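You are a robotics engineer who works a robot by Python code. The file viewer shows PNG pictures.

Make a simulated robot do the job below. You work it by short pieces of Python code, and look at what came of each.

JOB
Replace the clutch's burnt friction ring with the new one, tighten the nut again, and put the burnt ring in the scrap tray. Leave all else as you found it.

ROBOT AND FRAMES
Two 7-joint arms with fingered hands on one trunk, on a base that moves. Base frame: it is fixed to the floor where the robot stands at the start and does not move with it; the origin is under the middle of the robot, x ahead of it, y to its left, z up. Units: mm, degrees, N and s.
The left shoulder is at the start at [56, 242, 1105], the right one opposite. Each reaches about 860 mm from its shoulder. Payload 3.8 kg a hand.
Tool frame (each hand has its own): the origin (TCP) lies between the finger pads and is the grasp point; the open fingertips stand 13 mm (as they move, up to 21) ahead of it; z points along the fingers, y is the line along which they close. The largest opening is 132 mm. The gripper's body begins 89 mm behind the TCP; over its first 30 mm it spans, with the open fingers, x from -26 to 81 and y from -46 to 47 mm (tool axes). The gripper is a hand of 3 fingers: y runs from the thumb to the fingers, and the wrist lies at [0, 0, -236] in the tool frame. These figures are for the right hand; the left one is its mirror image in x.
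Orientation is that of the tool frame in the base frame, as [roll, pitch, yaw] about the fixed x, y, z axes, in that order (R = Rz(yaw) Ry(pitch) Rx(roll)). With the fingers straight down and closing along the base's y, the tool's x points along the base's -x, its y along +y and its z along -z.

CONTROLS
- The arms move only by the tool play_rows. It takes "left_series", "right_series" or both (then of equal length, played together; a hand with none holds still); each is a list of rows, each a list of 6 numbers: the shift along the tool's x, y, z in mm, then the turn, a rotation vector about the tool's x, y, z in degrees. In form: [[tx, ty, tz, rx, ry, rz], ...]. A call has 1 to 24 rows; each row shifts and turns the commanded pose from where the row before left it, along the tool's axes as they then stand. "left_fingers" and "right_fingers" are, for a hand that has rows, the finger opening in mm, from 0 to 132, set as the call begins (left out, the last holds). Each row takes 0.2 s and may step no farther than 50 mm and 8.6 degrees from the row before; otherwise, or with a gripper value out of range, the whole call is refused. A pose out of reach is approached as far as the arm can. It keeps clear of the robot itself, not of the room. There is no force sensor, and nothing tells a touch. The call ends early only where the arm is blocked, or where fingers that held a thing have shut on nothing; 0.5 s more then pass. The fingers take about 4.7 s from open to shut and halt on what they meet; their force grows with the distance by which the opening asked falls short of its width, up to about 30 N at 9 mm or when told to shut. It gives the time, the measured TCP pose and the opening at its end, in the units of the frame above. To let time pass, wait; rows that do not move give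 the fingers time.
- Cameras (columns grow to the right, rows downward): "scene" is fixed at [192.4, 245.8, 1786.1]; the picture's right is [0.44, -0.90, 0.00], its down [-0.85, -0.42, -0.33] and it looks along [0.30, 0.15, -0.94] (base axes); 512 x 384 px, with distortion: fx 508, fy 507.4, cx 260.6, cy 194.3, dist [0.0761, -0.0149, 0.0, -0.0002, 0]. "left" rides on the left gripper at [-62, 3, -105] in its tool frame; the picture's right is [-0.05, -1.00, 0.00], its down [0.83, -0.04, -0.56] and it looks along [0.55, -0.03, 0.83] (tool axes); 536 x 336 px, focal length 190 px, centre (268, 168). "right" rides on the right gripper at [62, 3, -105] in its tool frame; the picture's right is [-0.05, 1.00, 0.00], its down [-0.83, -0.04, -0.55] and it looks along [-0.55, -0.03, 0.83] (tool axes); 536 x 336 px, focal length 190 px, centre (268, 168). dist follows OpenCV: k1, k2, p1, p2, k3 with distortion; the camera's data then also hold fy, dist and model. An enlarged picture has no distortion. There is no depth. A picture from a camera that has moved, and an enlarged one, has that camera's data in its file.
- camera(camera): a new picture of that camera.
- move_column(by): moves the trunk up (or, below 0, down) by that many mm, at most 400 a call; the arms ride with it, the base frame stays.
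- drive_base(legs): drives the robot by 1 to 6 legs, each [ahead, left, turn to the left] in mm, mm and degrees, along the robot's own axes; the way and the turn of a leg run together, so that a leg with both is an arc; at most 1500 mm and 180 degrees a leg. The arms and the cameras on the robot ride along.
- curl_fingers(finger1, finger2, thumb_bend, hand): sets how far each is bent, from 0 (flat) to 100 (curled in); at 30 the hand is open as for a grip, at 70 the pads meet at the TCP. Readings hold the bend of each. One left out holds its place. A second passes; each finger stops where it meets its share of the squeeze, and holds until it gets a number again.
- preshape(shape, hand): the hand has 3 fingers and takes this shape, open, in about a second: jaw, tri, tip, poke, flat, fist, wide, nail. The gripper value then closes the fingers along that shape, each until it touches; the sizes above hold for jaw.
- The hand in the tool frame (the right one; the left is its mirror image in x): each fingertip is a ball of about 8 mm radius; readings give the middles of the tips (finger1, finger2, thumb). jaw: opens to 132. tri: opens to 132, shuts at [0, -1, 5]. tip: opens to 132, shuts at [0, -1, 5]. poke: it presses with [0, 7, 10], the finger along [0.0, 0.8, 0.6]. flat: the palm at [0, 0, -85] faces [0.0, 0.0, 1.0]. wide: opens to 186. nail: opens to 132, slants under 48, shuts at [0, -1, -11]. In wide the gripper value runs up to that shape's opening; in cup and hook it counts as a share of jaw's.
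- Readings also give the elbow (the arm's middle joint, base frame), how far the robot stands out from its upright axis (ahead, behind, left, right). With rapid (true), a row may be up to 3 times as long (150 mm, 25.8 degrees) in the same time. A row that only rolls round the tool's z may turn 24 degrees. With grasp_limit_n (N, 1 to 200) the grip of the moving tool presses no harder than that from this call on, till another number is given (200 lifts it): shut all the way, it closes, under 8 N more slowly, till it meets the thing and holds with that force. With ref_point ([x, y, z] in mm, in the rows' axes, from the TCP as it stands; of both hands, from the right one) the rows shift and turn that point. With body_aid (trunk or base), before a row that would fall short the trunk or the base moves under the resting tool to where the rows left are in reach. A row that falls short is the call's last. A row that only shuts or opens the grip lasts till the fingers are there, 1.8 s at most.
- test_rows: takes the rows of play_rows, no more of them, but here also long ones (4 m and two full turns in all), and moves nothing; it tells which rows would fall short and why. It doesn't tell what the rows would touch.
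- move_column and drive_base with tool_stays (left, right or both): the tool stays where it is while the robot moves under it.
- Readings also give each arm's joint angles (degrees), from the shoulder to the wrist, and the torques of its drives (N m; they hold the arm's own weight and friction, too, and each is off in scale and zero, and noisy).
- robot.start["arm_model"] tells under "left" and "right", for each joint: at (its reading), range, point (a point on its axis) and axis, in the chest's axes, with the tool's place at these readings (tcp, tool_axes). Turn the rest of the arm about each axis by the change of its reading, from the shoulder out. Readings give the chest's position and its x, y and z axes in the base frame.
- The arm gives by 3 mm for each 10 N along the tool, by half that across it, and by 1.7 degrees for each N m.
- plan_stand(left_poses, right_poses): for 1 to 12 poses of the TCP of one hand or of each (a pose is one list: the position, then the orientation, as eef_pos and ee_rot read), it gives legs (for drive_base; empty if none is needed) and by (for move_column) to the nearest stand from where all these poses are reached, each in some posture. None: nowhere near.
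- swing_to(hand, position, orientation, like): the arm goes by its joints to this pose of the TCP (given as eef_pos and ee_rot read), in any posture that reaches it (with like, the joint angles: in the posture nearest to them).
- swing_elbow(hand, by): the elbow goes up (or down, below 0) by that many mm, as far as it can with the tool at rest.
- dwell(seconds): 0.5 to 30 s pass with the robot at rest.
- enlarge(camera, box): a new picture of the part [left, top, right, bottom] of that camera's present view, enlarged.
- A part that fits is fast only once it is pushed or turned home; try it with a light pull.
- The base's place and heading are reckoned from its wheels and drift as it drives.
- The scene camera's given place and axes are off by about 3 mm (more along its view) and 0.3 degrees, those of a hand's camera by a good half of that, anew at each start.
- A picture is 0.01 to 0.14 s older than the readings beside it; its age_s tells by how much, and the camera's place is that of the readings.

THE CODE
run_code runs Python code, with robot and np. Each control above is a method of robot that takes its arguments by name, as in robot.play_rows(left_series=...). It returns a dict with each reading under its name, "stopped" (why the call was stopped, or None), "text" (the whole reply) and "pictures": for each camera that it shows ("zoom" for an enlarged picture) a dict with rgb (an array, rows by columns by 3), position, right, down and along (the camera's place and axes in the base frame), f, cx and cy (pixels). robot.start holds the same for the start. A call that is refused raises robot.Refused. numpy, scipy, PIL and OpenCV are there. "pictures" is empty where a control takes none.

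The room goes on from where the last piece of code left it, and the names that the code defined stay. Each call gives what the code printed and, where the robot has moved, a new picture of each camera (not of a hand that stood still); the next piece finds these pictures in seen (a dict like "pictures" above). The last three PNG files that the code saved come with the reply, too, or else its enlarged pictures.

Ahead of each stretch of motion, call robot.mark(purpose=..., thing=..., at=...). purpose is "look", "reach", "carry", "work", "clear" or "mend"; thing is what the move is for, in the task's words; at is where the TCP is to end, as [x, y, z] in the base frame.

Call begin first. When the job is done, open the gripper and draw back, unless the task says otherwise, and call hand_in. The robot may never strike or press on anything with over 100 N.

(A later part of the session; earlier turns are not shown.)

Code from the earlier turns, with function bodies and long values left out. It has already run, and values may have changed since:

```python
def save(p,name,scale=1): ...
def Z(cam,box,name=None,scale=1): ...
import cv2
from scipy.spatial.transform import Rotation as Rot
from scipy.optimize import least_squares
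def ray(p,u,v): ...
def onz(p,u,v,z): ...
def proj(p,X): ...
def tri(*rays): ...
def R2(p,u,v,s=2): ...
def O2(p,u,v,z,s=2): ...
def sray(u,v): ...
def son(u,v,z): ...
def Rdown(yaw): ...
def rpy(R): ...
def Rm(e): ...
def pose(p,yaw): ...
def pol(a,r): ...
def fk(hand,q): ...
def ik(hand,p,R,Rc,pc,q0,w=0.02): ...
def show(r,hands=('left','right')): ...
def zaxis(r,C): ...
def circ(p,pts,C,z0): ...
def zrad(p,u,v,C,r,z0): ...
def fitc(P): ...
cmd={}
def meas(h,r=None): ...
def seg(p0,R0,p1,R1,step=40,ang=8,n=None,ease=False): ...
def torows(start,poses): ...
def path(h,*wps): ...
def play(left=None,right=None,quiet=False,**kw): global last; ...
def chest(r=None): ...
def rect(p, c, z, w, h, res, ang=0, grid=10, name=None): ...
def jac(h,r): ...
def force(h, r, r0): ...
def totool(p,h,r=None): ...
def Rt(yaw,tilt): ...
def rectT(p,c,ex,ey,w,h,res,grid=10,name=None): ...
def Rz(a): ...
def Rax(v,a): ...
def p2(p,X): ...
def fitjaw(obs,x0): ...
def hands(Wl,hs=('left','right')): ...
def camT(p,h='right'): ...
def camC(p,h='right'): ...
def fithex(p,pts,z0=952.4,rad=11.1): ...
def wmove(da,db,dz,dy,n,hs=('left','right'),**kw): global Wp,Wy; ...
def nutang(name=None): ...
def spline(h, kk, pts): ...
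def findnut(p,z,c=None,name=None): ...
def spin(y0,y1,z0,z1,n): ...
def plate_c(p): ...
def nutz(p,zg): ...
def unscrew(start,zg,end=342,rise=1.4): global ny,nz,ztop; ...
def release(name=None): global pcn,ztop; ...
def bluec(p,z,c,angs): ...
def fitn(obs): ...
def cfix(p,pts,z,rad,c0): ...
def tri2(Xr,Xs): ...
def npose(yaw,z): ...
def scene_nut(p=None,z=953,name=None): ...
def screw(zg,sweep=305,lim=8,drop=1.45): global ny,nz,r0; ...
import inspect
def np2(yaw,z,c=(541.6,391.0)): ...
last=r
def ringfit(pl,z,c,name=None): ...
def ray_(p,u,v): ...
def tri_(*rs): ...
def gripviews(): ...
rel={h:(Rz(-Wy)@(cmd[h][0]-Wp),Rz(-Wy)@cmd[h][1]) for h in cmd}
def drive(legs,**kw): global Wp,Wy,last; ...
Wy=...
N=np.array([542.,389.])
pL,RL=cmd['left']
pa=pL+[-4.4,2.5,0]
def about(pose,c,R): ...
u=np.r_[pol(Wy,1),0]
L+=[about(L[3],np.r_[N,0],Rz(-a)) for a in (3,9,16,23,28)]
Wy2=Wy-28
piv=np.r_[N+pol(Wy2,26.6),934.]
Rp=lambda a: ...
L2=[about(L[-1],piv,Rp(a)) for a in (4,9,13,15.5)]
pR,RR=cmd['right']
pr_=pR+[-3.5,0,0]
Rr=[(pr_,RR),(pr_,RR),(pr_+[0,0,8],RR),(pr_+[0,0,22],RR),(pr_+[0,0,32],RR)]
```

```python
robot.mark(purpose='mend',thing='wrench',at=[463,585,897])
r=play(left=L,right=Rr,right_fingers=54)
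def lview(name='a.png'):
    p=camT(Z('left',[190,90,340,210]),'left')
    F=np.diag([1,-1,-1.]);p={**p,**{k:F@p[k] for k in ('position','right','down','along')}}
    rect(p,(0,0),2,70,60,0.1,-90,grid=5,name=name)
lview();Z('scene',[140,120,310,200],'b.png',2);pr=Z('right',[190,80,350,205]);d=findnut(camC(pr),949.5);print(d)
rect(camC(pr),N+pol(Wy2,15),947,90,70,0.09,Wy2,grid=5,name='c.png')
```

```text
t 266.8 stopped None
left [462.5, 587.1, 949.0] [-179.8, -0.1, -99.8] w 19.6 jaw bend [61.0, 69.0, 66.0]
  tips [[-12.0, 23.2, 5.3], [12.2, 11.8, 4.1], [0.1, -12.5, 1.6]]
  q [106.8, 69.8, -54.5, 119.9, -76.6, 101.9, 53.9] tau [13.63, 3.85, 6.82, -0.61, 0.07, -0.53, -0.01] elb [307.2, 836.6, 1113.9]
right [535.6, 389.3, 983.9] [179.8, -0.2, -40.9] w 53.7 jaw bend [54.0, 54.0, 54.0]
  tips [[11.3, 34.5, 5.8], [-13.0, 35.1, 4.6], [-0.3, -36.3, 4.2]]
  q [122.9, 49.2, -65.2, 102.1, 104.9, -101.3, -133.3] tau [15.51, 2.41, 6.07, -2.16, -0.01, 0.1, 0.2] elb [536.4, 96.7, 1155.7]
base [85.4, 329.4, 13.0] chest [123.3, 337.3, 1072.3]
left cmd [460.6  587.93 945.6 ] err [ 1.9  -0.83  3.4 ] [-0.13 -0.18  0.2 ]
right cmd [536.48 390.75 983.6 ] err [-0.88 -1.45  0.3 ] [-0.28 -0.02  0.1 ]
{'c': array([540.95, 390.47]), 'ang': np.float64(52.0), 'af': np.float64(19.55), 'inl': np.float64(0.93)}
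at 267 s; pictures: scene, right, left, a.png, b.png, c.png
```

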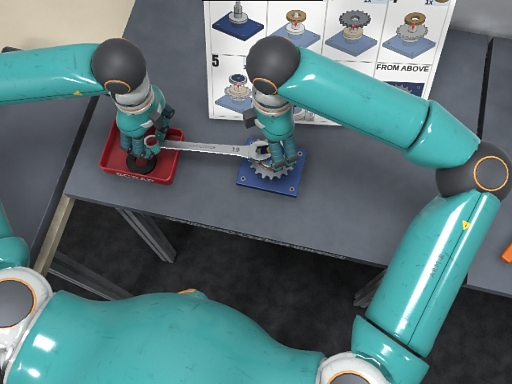

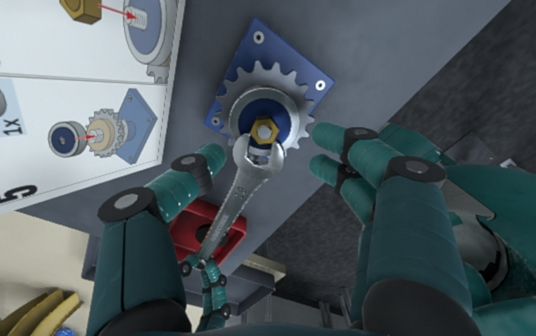

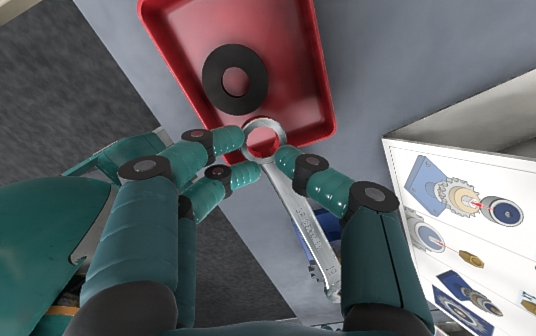

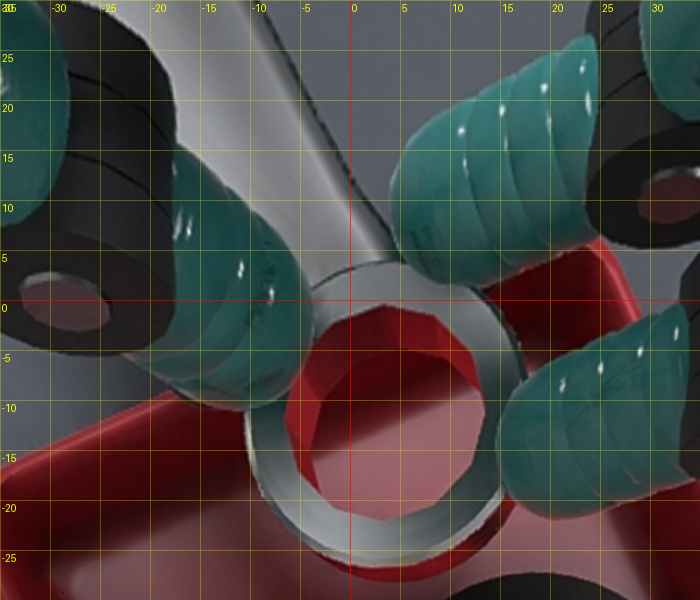

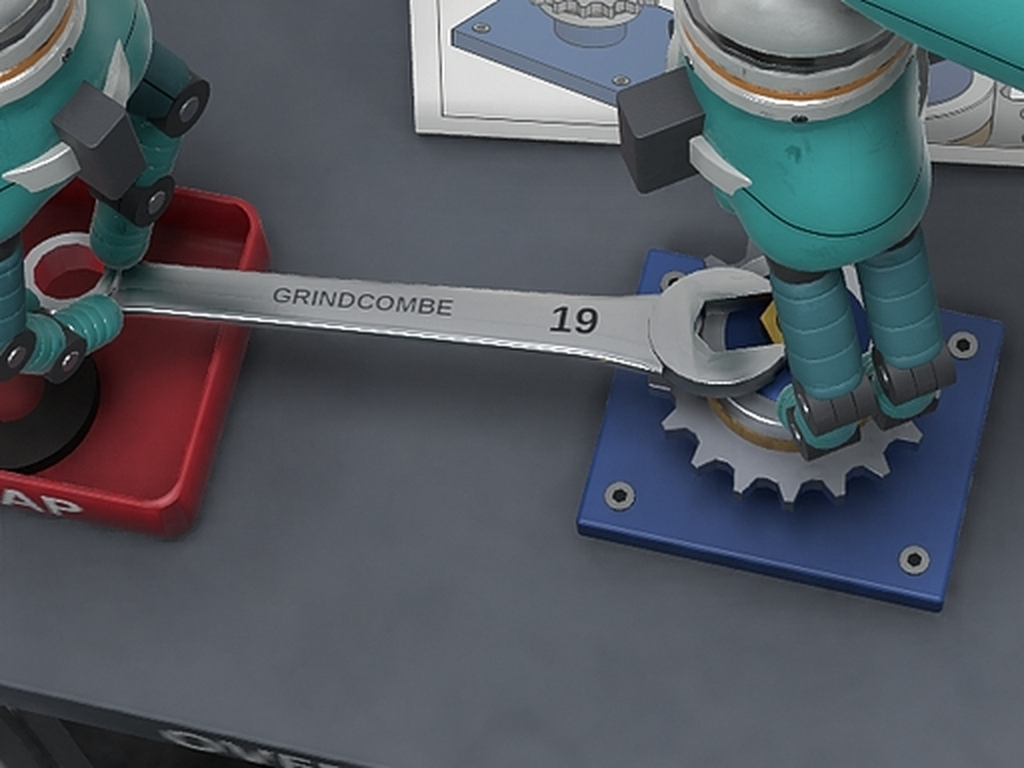

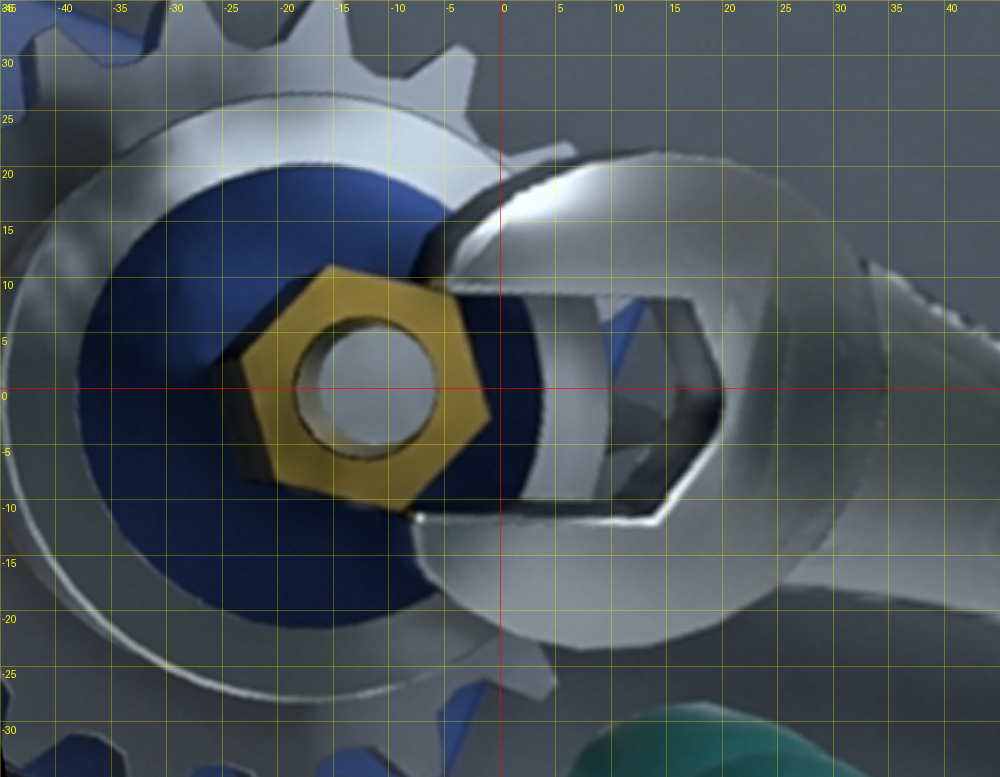

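```python
r1=last
r=play(left=L2);print(force('left',r,r1))
lview();Z('scene',[110,110,310,200],'b.png',2);Z('right',[160,170,280,300],'c.png',2)
```

```text
STOPPED t: 268.7
left_eef_pos: [465.3, 585.7, 906.5]
left_ee_rot: [-168.0, -10.2, -101.3]
left_width: 0.0
left_shape: jaw
left_bend: [72.0, 71.0, 70.0]
left_fingertips: [[-11.7, 4.0, 4.8], [12.0, 6.4, 6.3], [-0.5, -5.6, 4.7]]
left_joint angles: [92.5, 80.0, -49.2, 128.8, -83.1, 81.6, 48.8]
left_joint torques: [9.71, 5.47, 5.0, -0.83, -0.21, -0.5, -0.01]
left_elbow: [250.2, 871.5, 1095.2]
right_eef_pos: [535.1, 389.0, 983.9]
right_ee_rot: [179.8, -0.2, -40.9]
right_width: 53.7
right_shape: jaw
right_bend: [54.0, 54.0, 54.0]
right_fingertips: [[11.3, 34.5, 5.8], [-13.0, 35.1, 4.6], [-0.3, -36.3, 4.2]]
right_joint angles: [122.9, 49.2, -65.2, 102.1, 104.9, -101.3, -133.3]
right_joint torques: [15.76, 2.43, 5.73, -1.49, 0.02, 0.12, 0.24]
right_elbow: [536.4, 96.7, 1155.7]
left joints allow a turn about the tool's z of: [220.0, -120.0]
trunk travel left (down, up): [-373.0, 109.0]
robot x, y, heading: [85.4, 329.4, 13.0]
stands out: [518.0, 280.0, 558.0, 387.0]
chest position: [122.8, 336.9, 1072.3]
chest axes: [[0.8683, 0.2007, -0.4536], [-0.2252, 0.9743, -0.0001], [0.4419, 0.1022, 0.8912]]
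stopped in row 4 (left hand): the held thing left the tool; the commanded pose is now the measured one
t 268.7 stopped stopped in row 4 (left hand): the held thing left the tool; the commanded pose is now the measured one
left [465.3, 585.7, 906.5] [-168.0, -10.2, -101.3] w 0.0 jaw bend [72.0, 71.0, 70.0]
  tips [[-11.7, 4.0, 4.8], [12.0, 6.4, 6.3], [-0.5, -5.6, 4.7]]
  q [92.5, 80.0, -49.2, 128.8, -83.1, 81.6, 48.8] tau [9.71, 5.47, 5.0, -0.83, -0.21, -0.5, -0.01] elb [250.2, 871.5, 1095.2]
base [85.4, 329.4, 13.0] chest [122.8, 336.9, 1072.3]
left cmd [462.66 585.06 896.42] err [ 2.64  0.64 10.08] [ 0.4  -0.85 -0.1 ]
[ 2.2  -0.2  -7.44]
at 269 s; pictures: scene, left, a.png, b.png, c.png
```

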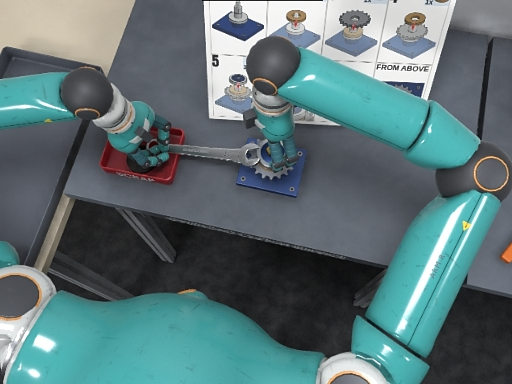

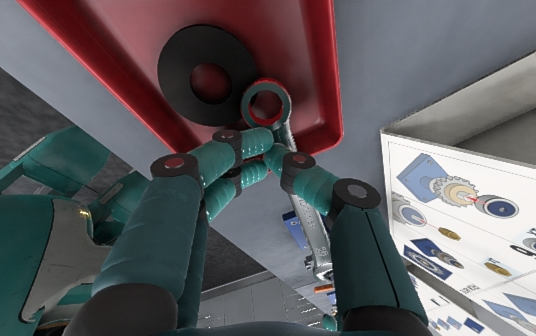

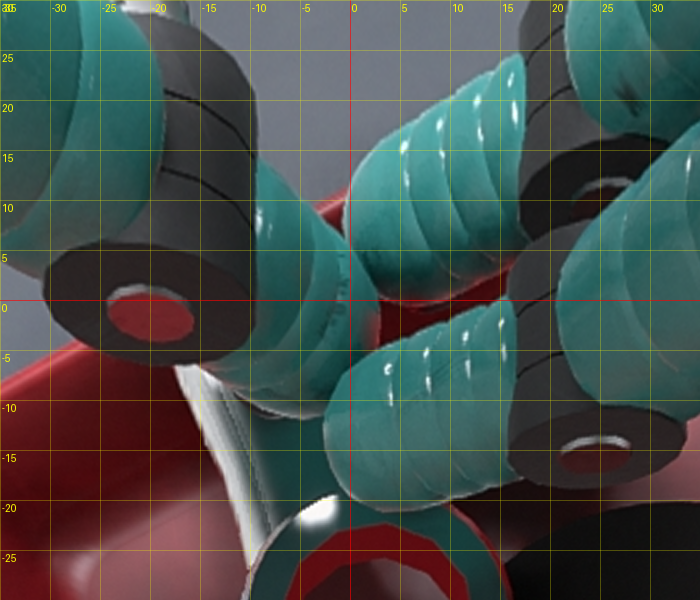

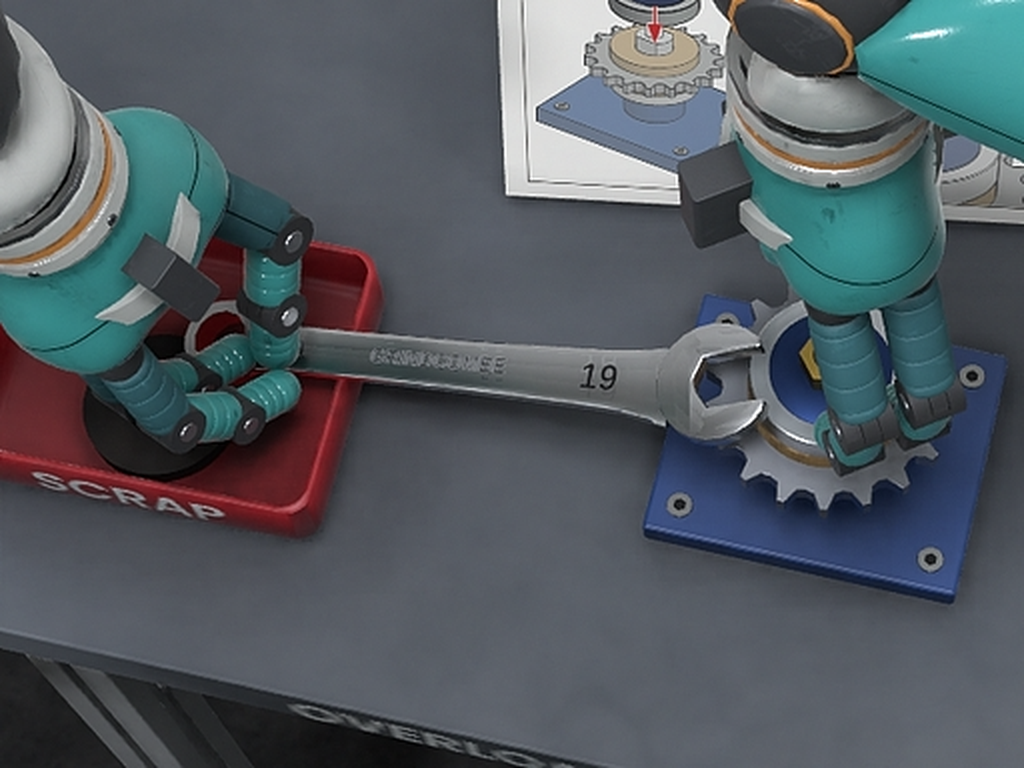

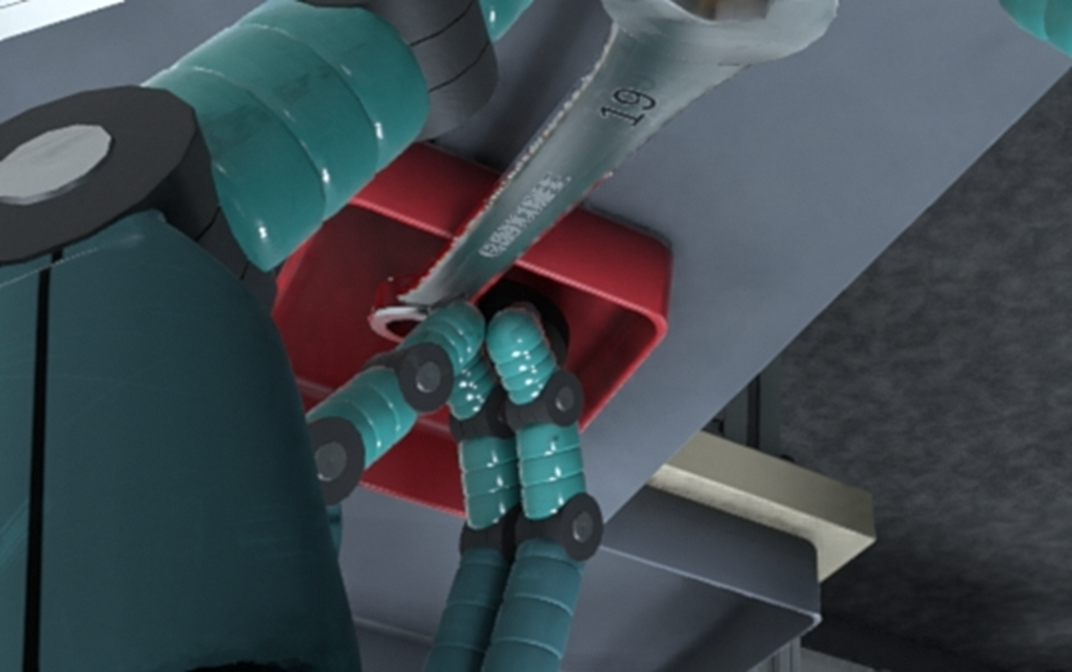

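```python
cmd['left']=meas('left')
ps=Z('scene',[228,132,288,177],'a.png',2);pr=Z('right',[200,105,320,205],'b.png',2);pl=Z('left',[215,60,325,160],'c.png',2)
print(ps['rgb'].shape,pr['rgb'].shape,pl['rgb'].shape);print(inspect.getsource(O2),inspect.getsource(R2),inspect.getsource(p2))
```

```text
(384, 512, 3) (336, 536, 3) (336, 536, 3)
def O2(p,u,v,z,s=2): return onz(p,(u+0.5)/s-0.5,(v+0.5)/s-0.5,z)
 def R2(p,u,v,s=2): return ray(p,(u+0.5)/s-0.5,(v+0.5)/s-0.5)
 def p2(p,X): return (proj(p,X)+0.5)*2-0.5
at 269 s; pictures: a.png, b.png, c.png
```

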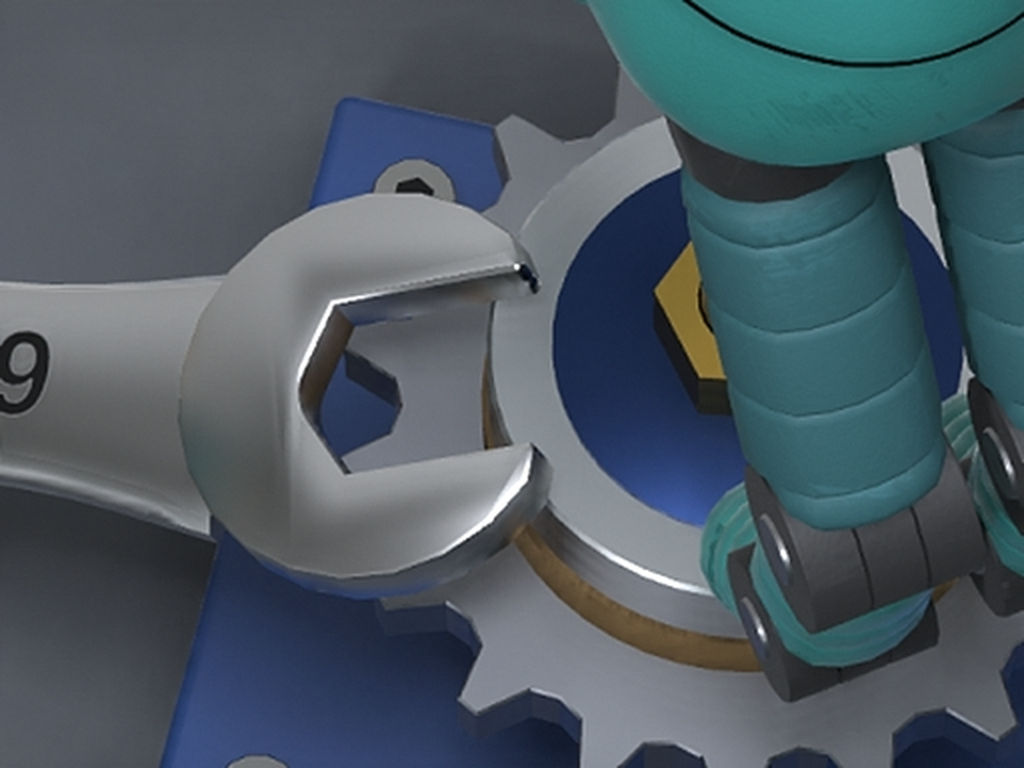

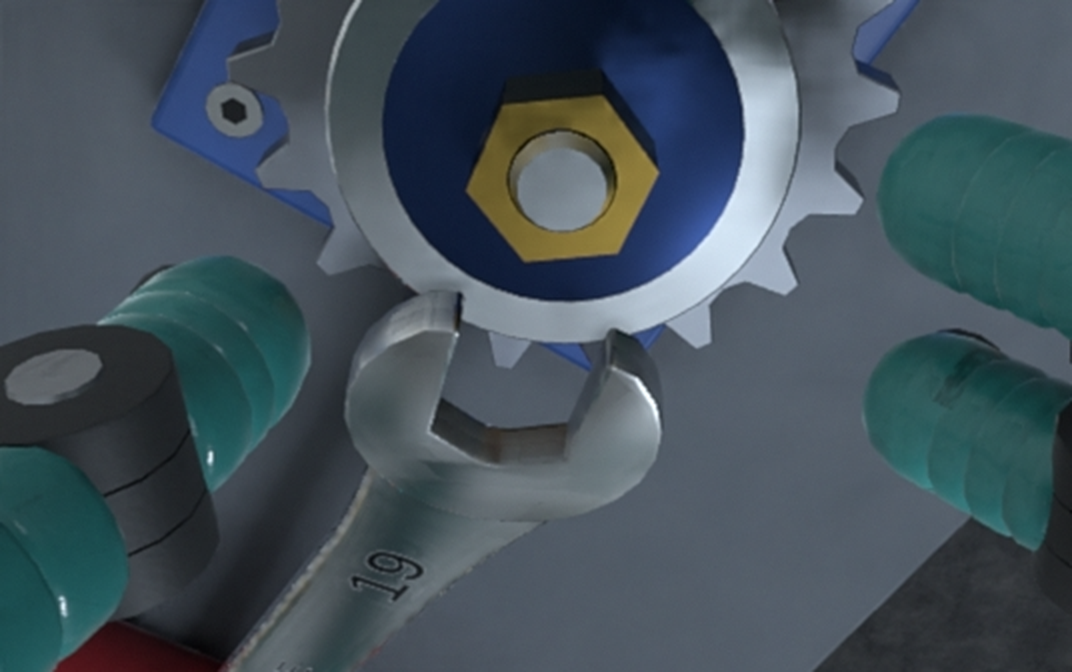

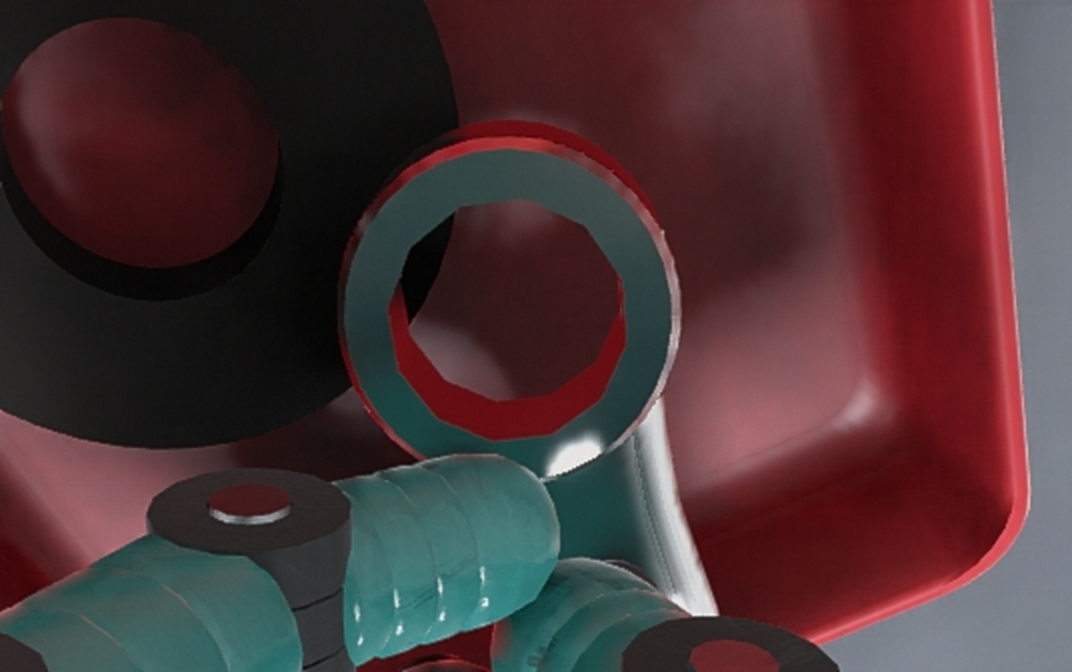

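```python
oS=dict(tipL=(533,446),inL=(347,473),inR=(332,301),tipR=(520,263),tipRb=(536,293),inRb=(355,324))
oR=dict(tipL=(609,366),tipLb=(609,329),inL=(565,459),inLb=(567,424),inR=(431,432),inRb=(441,400),tipR=(457,331),tipRb=(461,292))
x,e=fitjaw([(ps,oS,True),(camC(pr),oR,False)],[520,422,942,0,14,125]);print(x,e)
x2,e=fitjaw([(ps,oS,True),(pr,oR,False)],[520,422,942,0,14,125]);print(x2,e)
Rw=Rot.from_euler('xyz',x[3:6],degrees=True).as_matrix()
# ring top face, outer edge (r=14.65)
uv=np.array([(510,150),(600,173),(655,232),(672,310),(655,385),(345,315),(365,230),(425,172),(370,408)],float)
def ringpose(pl,uv,n,X0):
    rs=[R2(pl,*q) for q in uv]
    def f(c): return [np.linalg.norm(o+d*((c-o)@n)/(d@n)-c)-14.65 for o,d in rs]
    s=least_squares(f,X0);return s.x,np.abs(s.fun).max()
C,e=ringpose(camC(pl,'left'),uv,Rw[:,2],[465,605,892]);print(C,e,cmd['left'][1].T@(C-cmd['left'][0]),Rw.T@(C-x2[:3]))
print('ring in wrench frame earlier',rel['left'][0]+rel['left'][1]@[0.5,3.7,-2])
print(Rw[:,2],cmd['left'][1][:,2])
print(findnut(camC(pr),953),findnut(camC(Z('right',[200,90,320,190])),953))
```

```text
[519.49 422.81 942.33  -2.71  15.53 119.96   0.03   3.68  -0.75] 3.0756661864456305
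[517.93 421.43 944.19  -2.62  15.72 119.97   0.75   4.61  -0.47] 3.0667258037270244
[469.88 611.81 891.91] 0.2778786935818598 [-28.66   2.62   9.33] [196.04 -53.39  -2.31]
ring in wrench frame earlier [201.11 -46.76  -4.  ]
[-0.17  0.21  0.96] [ 0.17 -0.21 -0.96]
{'c': array([542.37, 389.78]), 'ang': np.float64(51.5), 'af': np.float64(18.88), 'inl': np.float64(0.99)} {'c': array([542.39, 389.76]), 'ang': np.float64(51.7), 'af': np.float64(18.92), 'inl': np.float64(0.98)}
at 269 s; pictures: 464_zoom.png
```

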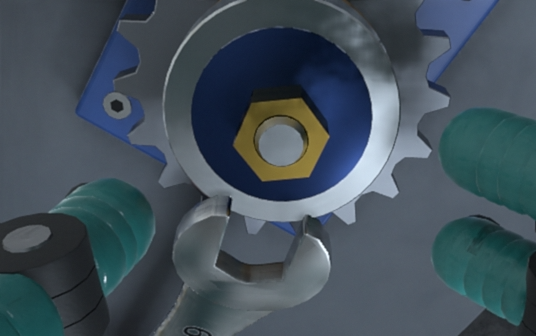

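```python
pb=Z('left',[140,10,300,140],'a.png',2)
im=pb['rgb'].astype(float);m=((im[...,0]<1.35*im[...,1]+4)&(im.max(2)<70)).astype(np.uint8);m=cv2.morphologyEx(m,cv2.MORPH_OPEN,np.ones((5,5)))
cs,_=cv2.findContours(m,cv2.RETR_EXTERNAL,cv2.CHAIN_APPROX_NONE);P=max(cs,key=cv2.contourArea)[:,0]
for z in (866,870):
    Q=np.array([onz(camC(pb,'left'),u,v,z)[:2] for u,v in P])
    s=least_squares(lambda x:np.linalg.norm(Q-x[:2],axis=1)-x[2],[*onz(camC(pb,'left'),236,180,z)[:2],29.5],loss='cauchy',f_scale=0.2);print(z,s.x,(np.abs(s.fun)<0.3).mean())
RR=Rw@Rdown(165.3);gR=x[:3]-RR@[2.5,0.05,0.7]
RL=cmd['left'][1];gL=C-RL@[0.3,1.5,-1.5]
print(gR,gL)
for t in ([-12,27.5,5.5],[12,27,5],[0,-27,3.5]): print('L',gL+RL@t)
for t in ([12.5,34.5,5],[-12,35,5],[0,-36,4],[12.5,24.5,5.8],[0,-27,4]): q=gR+RR@t;print('R',q,np.linalg.norm(q[:2]-N))
print(robot.test_rows(right_series=torows(cmd['right'],[(gR-RR[:,2]*22,RR),(gR,RR)]))['text'])
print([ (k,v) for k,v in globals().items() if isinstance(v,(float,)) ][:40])
```

```text
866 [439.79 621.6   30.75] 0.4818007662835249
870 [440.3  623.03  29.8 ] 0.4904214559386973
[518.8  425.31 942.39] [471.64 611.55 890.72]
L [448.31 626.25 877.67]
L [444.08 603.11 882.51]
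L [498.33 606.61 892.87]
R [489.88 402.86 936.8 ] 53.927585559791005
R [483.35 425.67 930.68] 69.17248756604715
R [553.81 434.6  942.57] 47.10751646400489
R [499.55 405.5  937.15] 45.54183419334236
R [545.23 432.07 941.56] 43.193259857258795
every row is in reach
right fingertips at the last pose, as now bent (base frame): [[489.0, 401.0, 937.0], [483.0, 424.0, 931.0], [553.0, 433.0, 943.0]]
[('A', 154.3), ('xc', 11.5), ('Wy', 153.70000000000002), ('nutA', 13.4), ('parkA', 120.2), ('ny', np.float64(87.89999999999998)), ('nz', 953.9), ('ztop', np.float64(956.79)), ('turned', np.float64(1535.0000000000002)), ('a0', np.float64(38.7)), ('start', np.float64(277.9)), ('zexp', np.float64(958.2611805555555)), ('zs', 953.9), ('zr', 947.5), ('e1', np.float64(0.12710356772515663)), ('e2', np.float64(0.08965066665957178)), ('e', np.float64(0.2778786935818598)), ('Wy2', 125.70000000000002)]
at 269 s; pictures: scene, a.png
```

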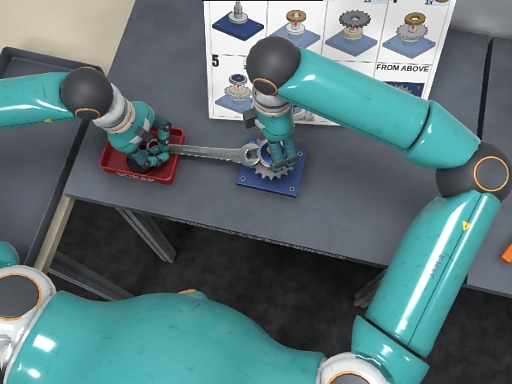

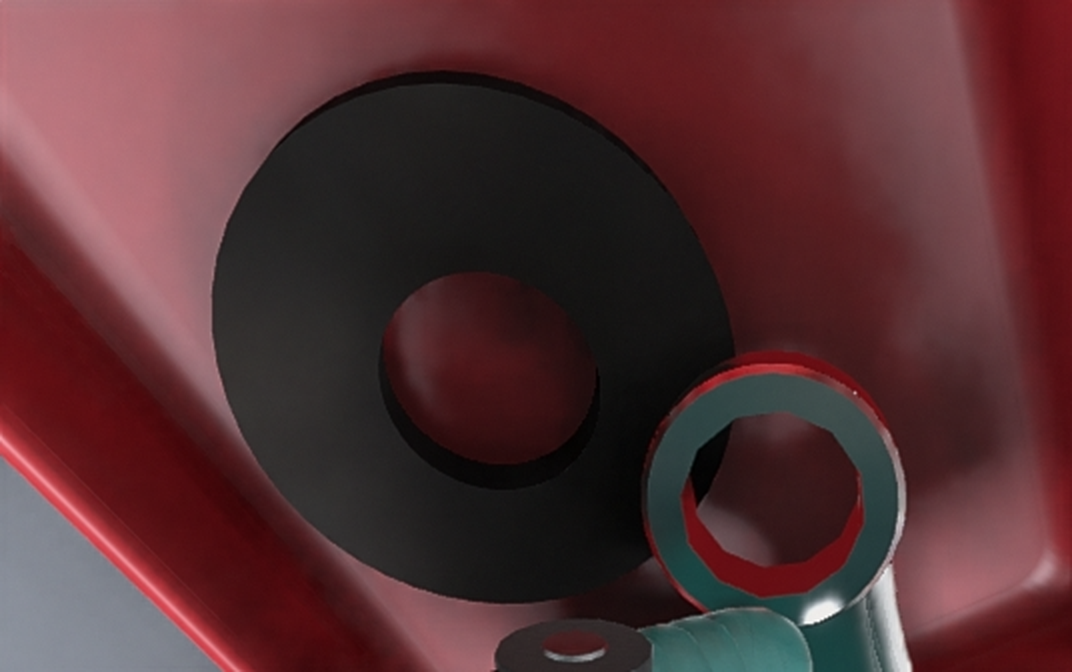

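```python
robot.mark(purpose='mend',thing='wrench',at=[float(v) for v in gR])
r=play(right=path('right',(gR-RR[:,2]*24,RR,dict(n=6)),(gR,RR,dict(n=3))))
def tview(h,name,z=0,box=None):
    p=camT(Z(h,box or [190,85,350,220]),h)
    F=np.diag([1,-1,-1.]);p={**p,**{k:F@p[k] for k in ('position','right','down','along')}}
    rect(p,(0,0),-z,80,60,0.08,-90,grid=5,name=name);return p
tview('right','a.png',0.5);Z('scene',[215,125,295,185],'b.png',2)
```

```text
t 270.9 stopped None
right [517.0, 424.2, 942.2] [-173.3, -14.9, -75.1] w 53.7 jaw bend [54.0, 54.0, 54.0]
  tips [[11.3, 34.5, 5.8], [-13.0, 35.1, 4.6], [-0.3, -36.3, 4.2]]
  q [134.3, 36.5, -83.8, 100.2, 102.1, -98.0, -91.9] tau [14.73, 4.22, 5.66, -1.72, -0.15, -0.02, 0.22] elb [522.3, 183.3, 1193.8]
base [85.3, 329.4, 13.0] chest [122.8, 337.2, 1071.7]
right cmd [518.8  425.31 942.39] err [-1.8  -1.11 -0.19] [-0.54 -0.2   0.12]
at 271 s; pictures: scene, right, a.png, b.png
```

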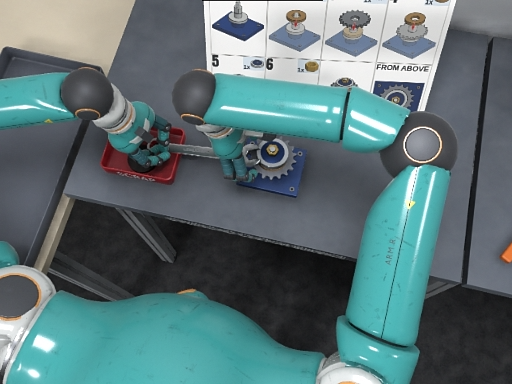

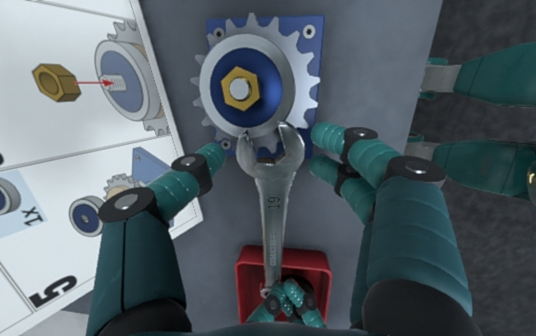

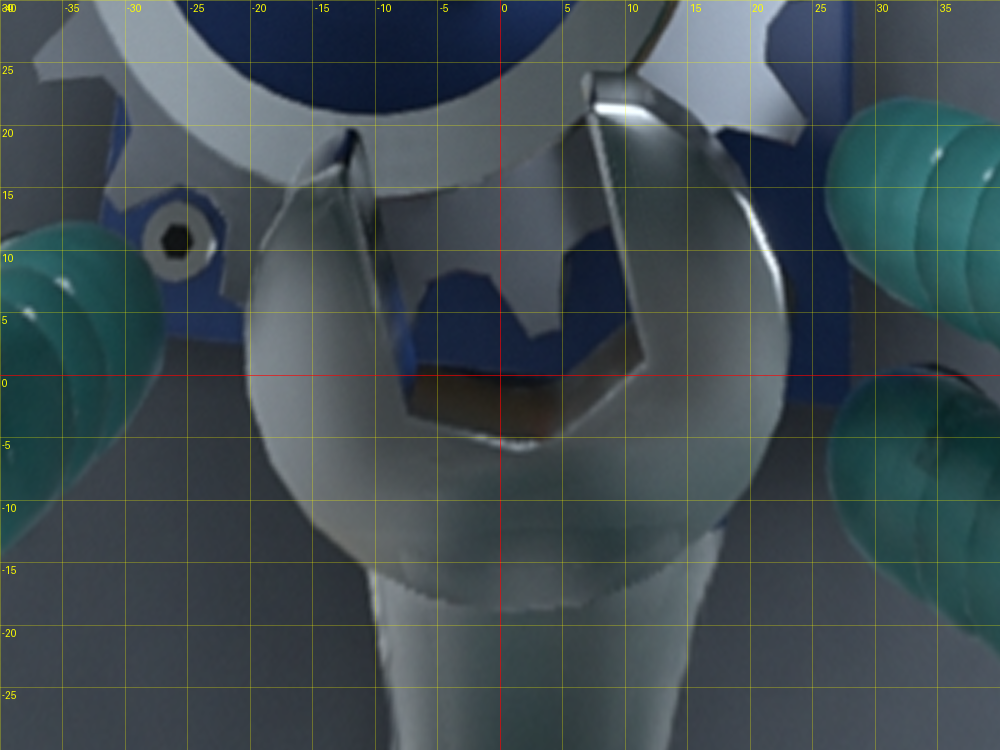

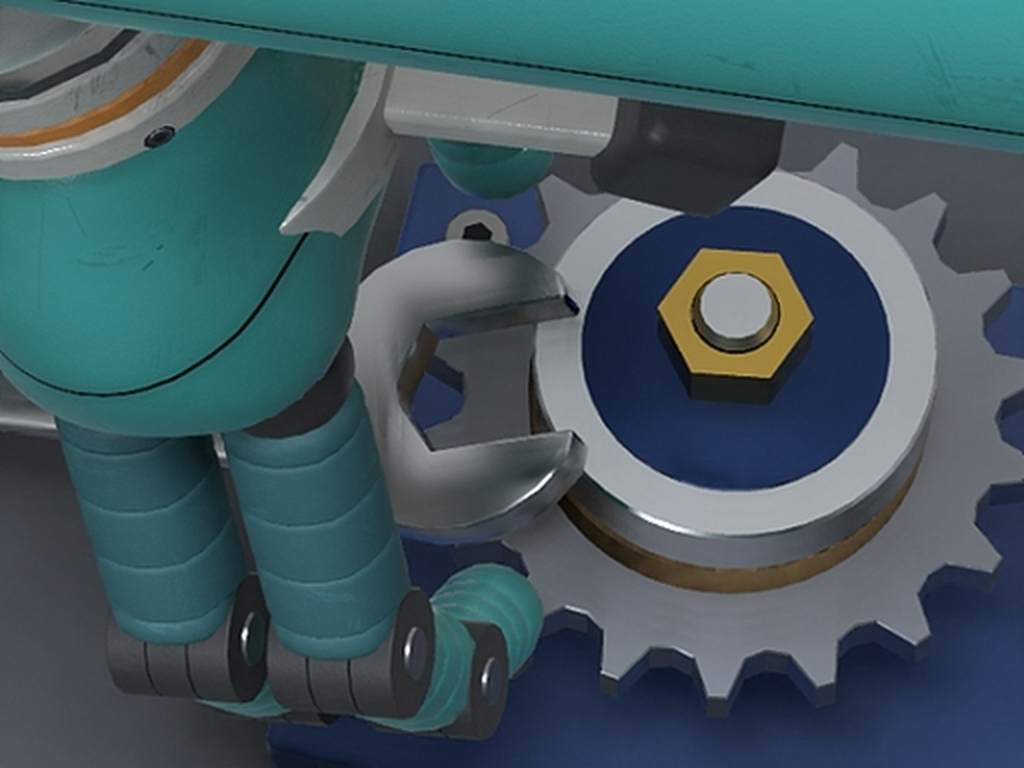

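```python
gR=gR+RR@[4.3,0.3,-2.3]
r=play(right=[(gR,RR)]*4,right_fingers=0,grasp_limit_n=12,quiet=True);print(r['right_width'],r['right_fingertips'])
if 35<r['right_width']<39:
    robot.mark(purpose='mend',thing='wrench',at=[float(v) for v in gL])
    p0=cmd['left'][0];d=RL.T@(gL-p0)
    L=[(p0+RL@[d[0]*s,d[1]*s,z],RL) for s,z in ((0,-6),(0.15,-8),(0.4,-8),(0.65,-8),(0.85,-8),(1,-7),(1,-6),(1,-2),(1,5),(1,d[2]))]
    r=play(left=L,left_fingers=42)
tview('right','a.png',0.5);tview('left','b.png',-2);Z('scene',[110,110,310,200],'c.png',2)
```

```text
35.9 [[11.2, 25.1, 4.5], [-12.5, 28.1, 4.5], [0.3, -27.1, 4.3]]
t 274.7 stopped None
left [471.6, 610.7, 889.0] [-168.1, -10.5, -101.3] w 42.6 jaw bend [57.0, 58.0, 57.0]
  tips [[-11.9, 29.0, 5.1], [11.9, 28.0, 3.5], [-1.0, -29.9, 4.2]]
  q [88.1, 82.7, -49.1, 126.5, -83.8, 79.1, 42.8] tau [9.14, 5.99, 5.26, -0.87, -0.21, -0.11, -0.08] elb [230.5, 881.4, 1088.8]
base [85.3, 329.4, 13.0] chest [122.6, 337.1, 1071.7]
left cmd [471.64 611.55 890.72] err [-0.04 -0.85 -1.72] [-0.27  0.16 -0.02]
at 275 s; pictures: scene, right, left, a.png, b.png, c.png
```

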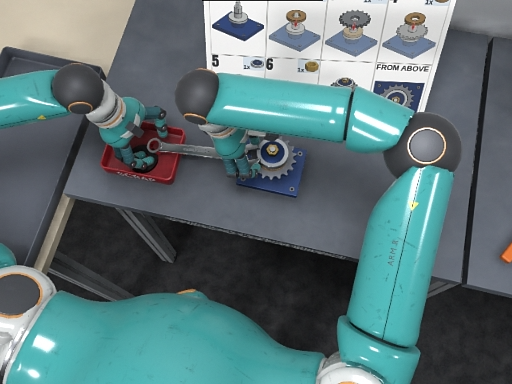

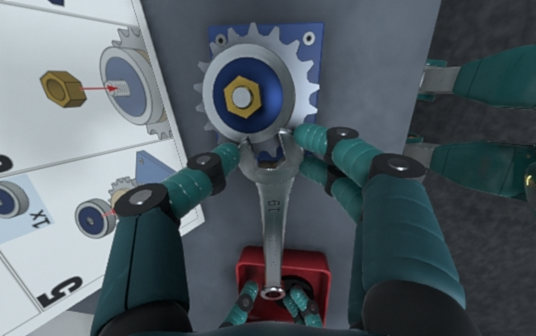

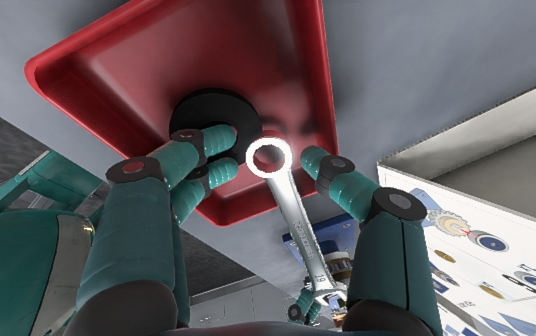

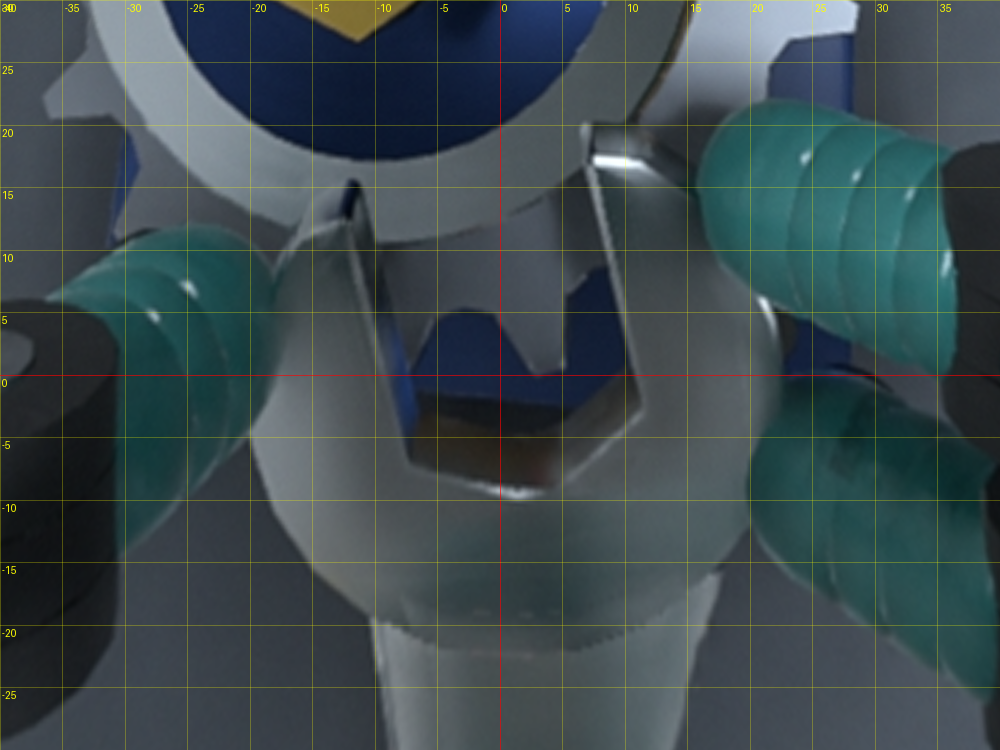

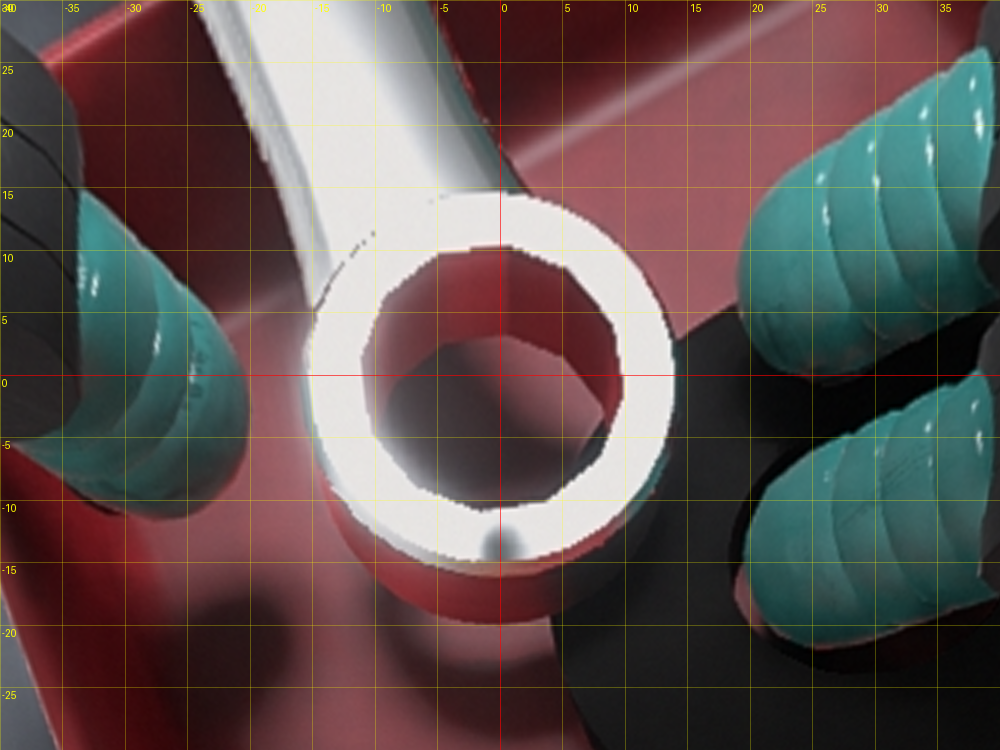

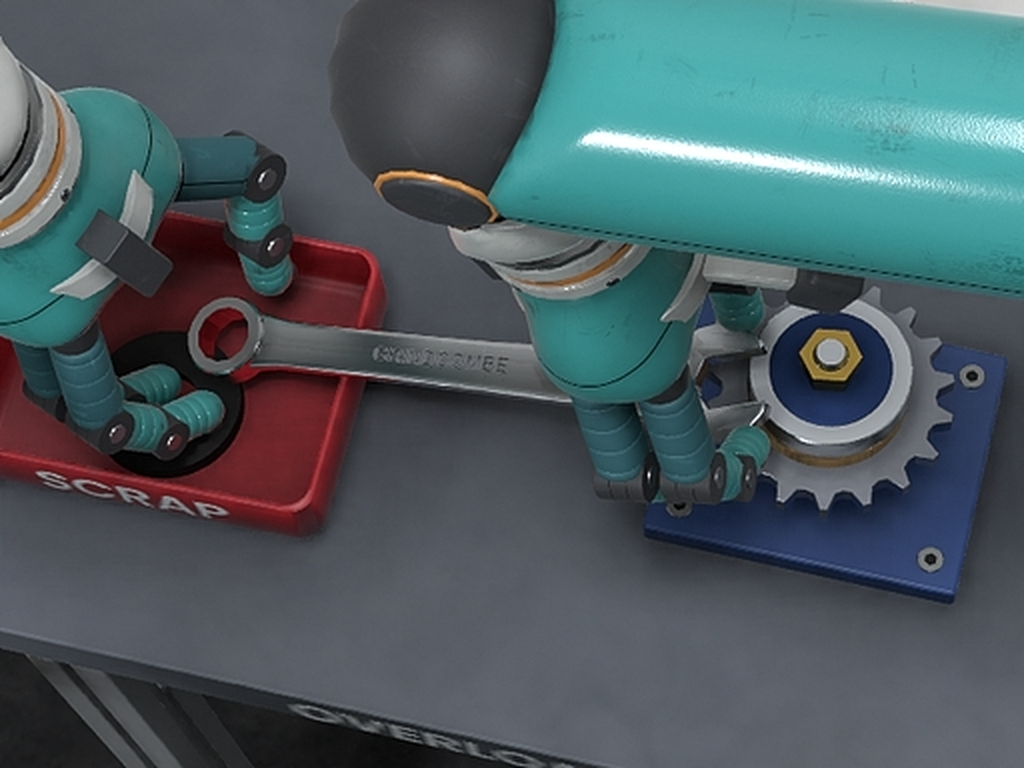

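```python
gL=gL+RL@[0,-1.6,0]
r=play(left=[(gL,RL)]*5,left_fingers=0,grasp_limit_n=200,quiet=True);print(r['left_width'],r['left_fingertips'])
tview('left','b.png',-2)
J=gR+RR@[1.6,0.73,0];Rw2=RR@Rdown(167.0).T
rel={h:(Rw2.T@(cmd[h][0]-J),Rw2.T@cmd[h][1]) for h in cmd};print(rel)
print('measured left in wrench frame',Rw2.T@(meas('left')[0]-meas('right')[0]))
A=163.0
for out in (34,0):
    H=hands([(np.r_[N+pol(A,out),955],A)])
    for h in H:
        q0=np.array([107.6,65,-47.2,140,-68,102.7,108.6] if h=='left' else [118.4,45.5,-62.7,106.1,101.4,-101.5,-128.0])
        q,e,el=ik(h,*H[h][0],*chest(),q0);print(out,h,H[h][0][0].round(),q.round(),e)
```

```text
22.2 [[-12.0, 16.8, 5.5], [11.9, 20.5, 3.7], [0.5, -17.5, 3.2]]
{'left': (array([197.96, -49.93,  -5.05]), array([[-0.78,  0.63,  0.  ],
       [ 0.63,  0.78,  0.01],
       [ 0.  ,  0.  , -1.  ]])), 'right': (array([ 1.39, -1.07,  0.  ]), array([[-0.97,  0.22, -0.  ],
       [ 0.22,  0.97, -0.  ],
       [-0.  , -0.  , -1.  ]]))}
measured left in wrench frame [198.44 -50.54  -9.52]
34 left [335. 505. 950.] [110.  59. -47. 143. -66. 101. 133.] 0.0007388838931762885
34 right [508. 400. 955.] [ 118.   46.  -62.  107.  101. -101. -138.] 0.00017686464161312536
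0 left [367. 495. 950.] [110.  57. -50. 136. -70. 103. 128.] 0.0013246217510568012
0 right [541. 390. 955.] [ 117.   48.  -63.  103.  100. -101. -144.] 0.0003052378197914652
at 276 s; pictures: scene, left, b.png
```

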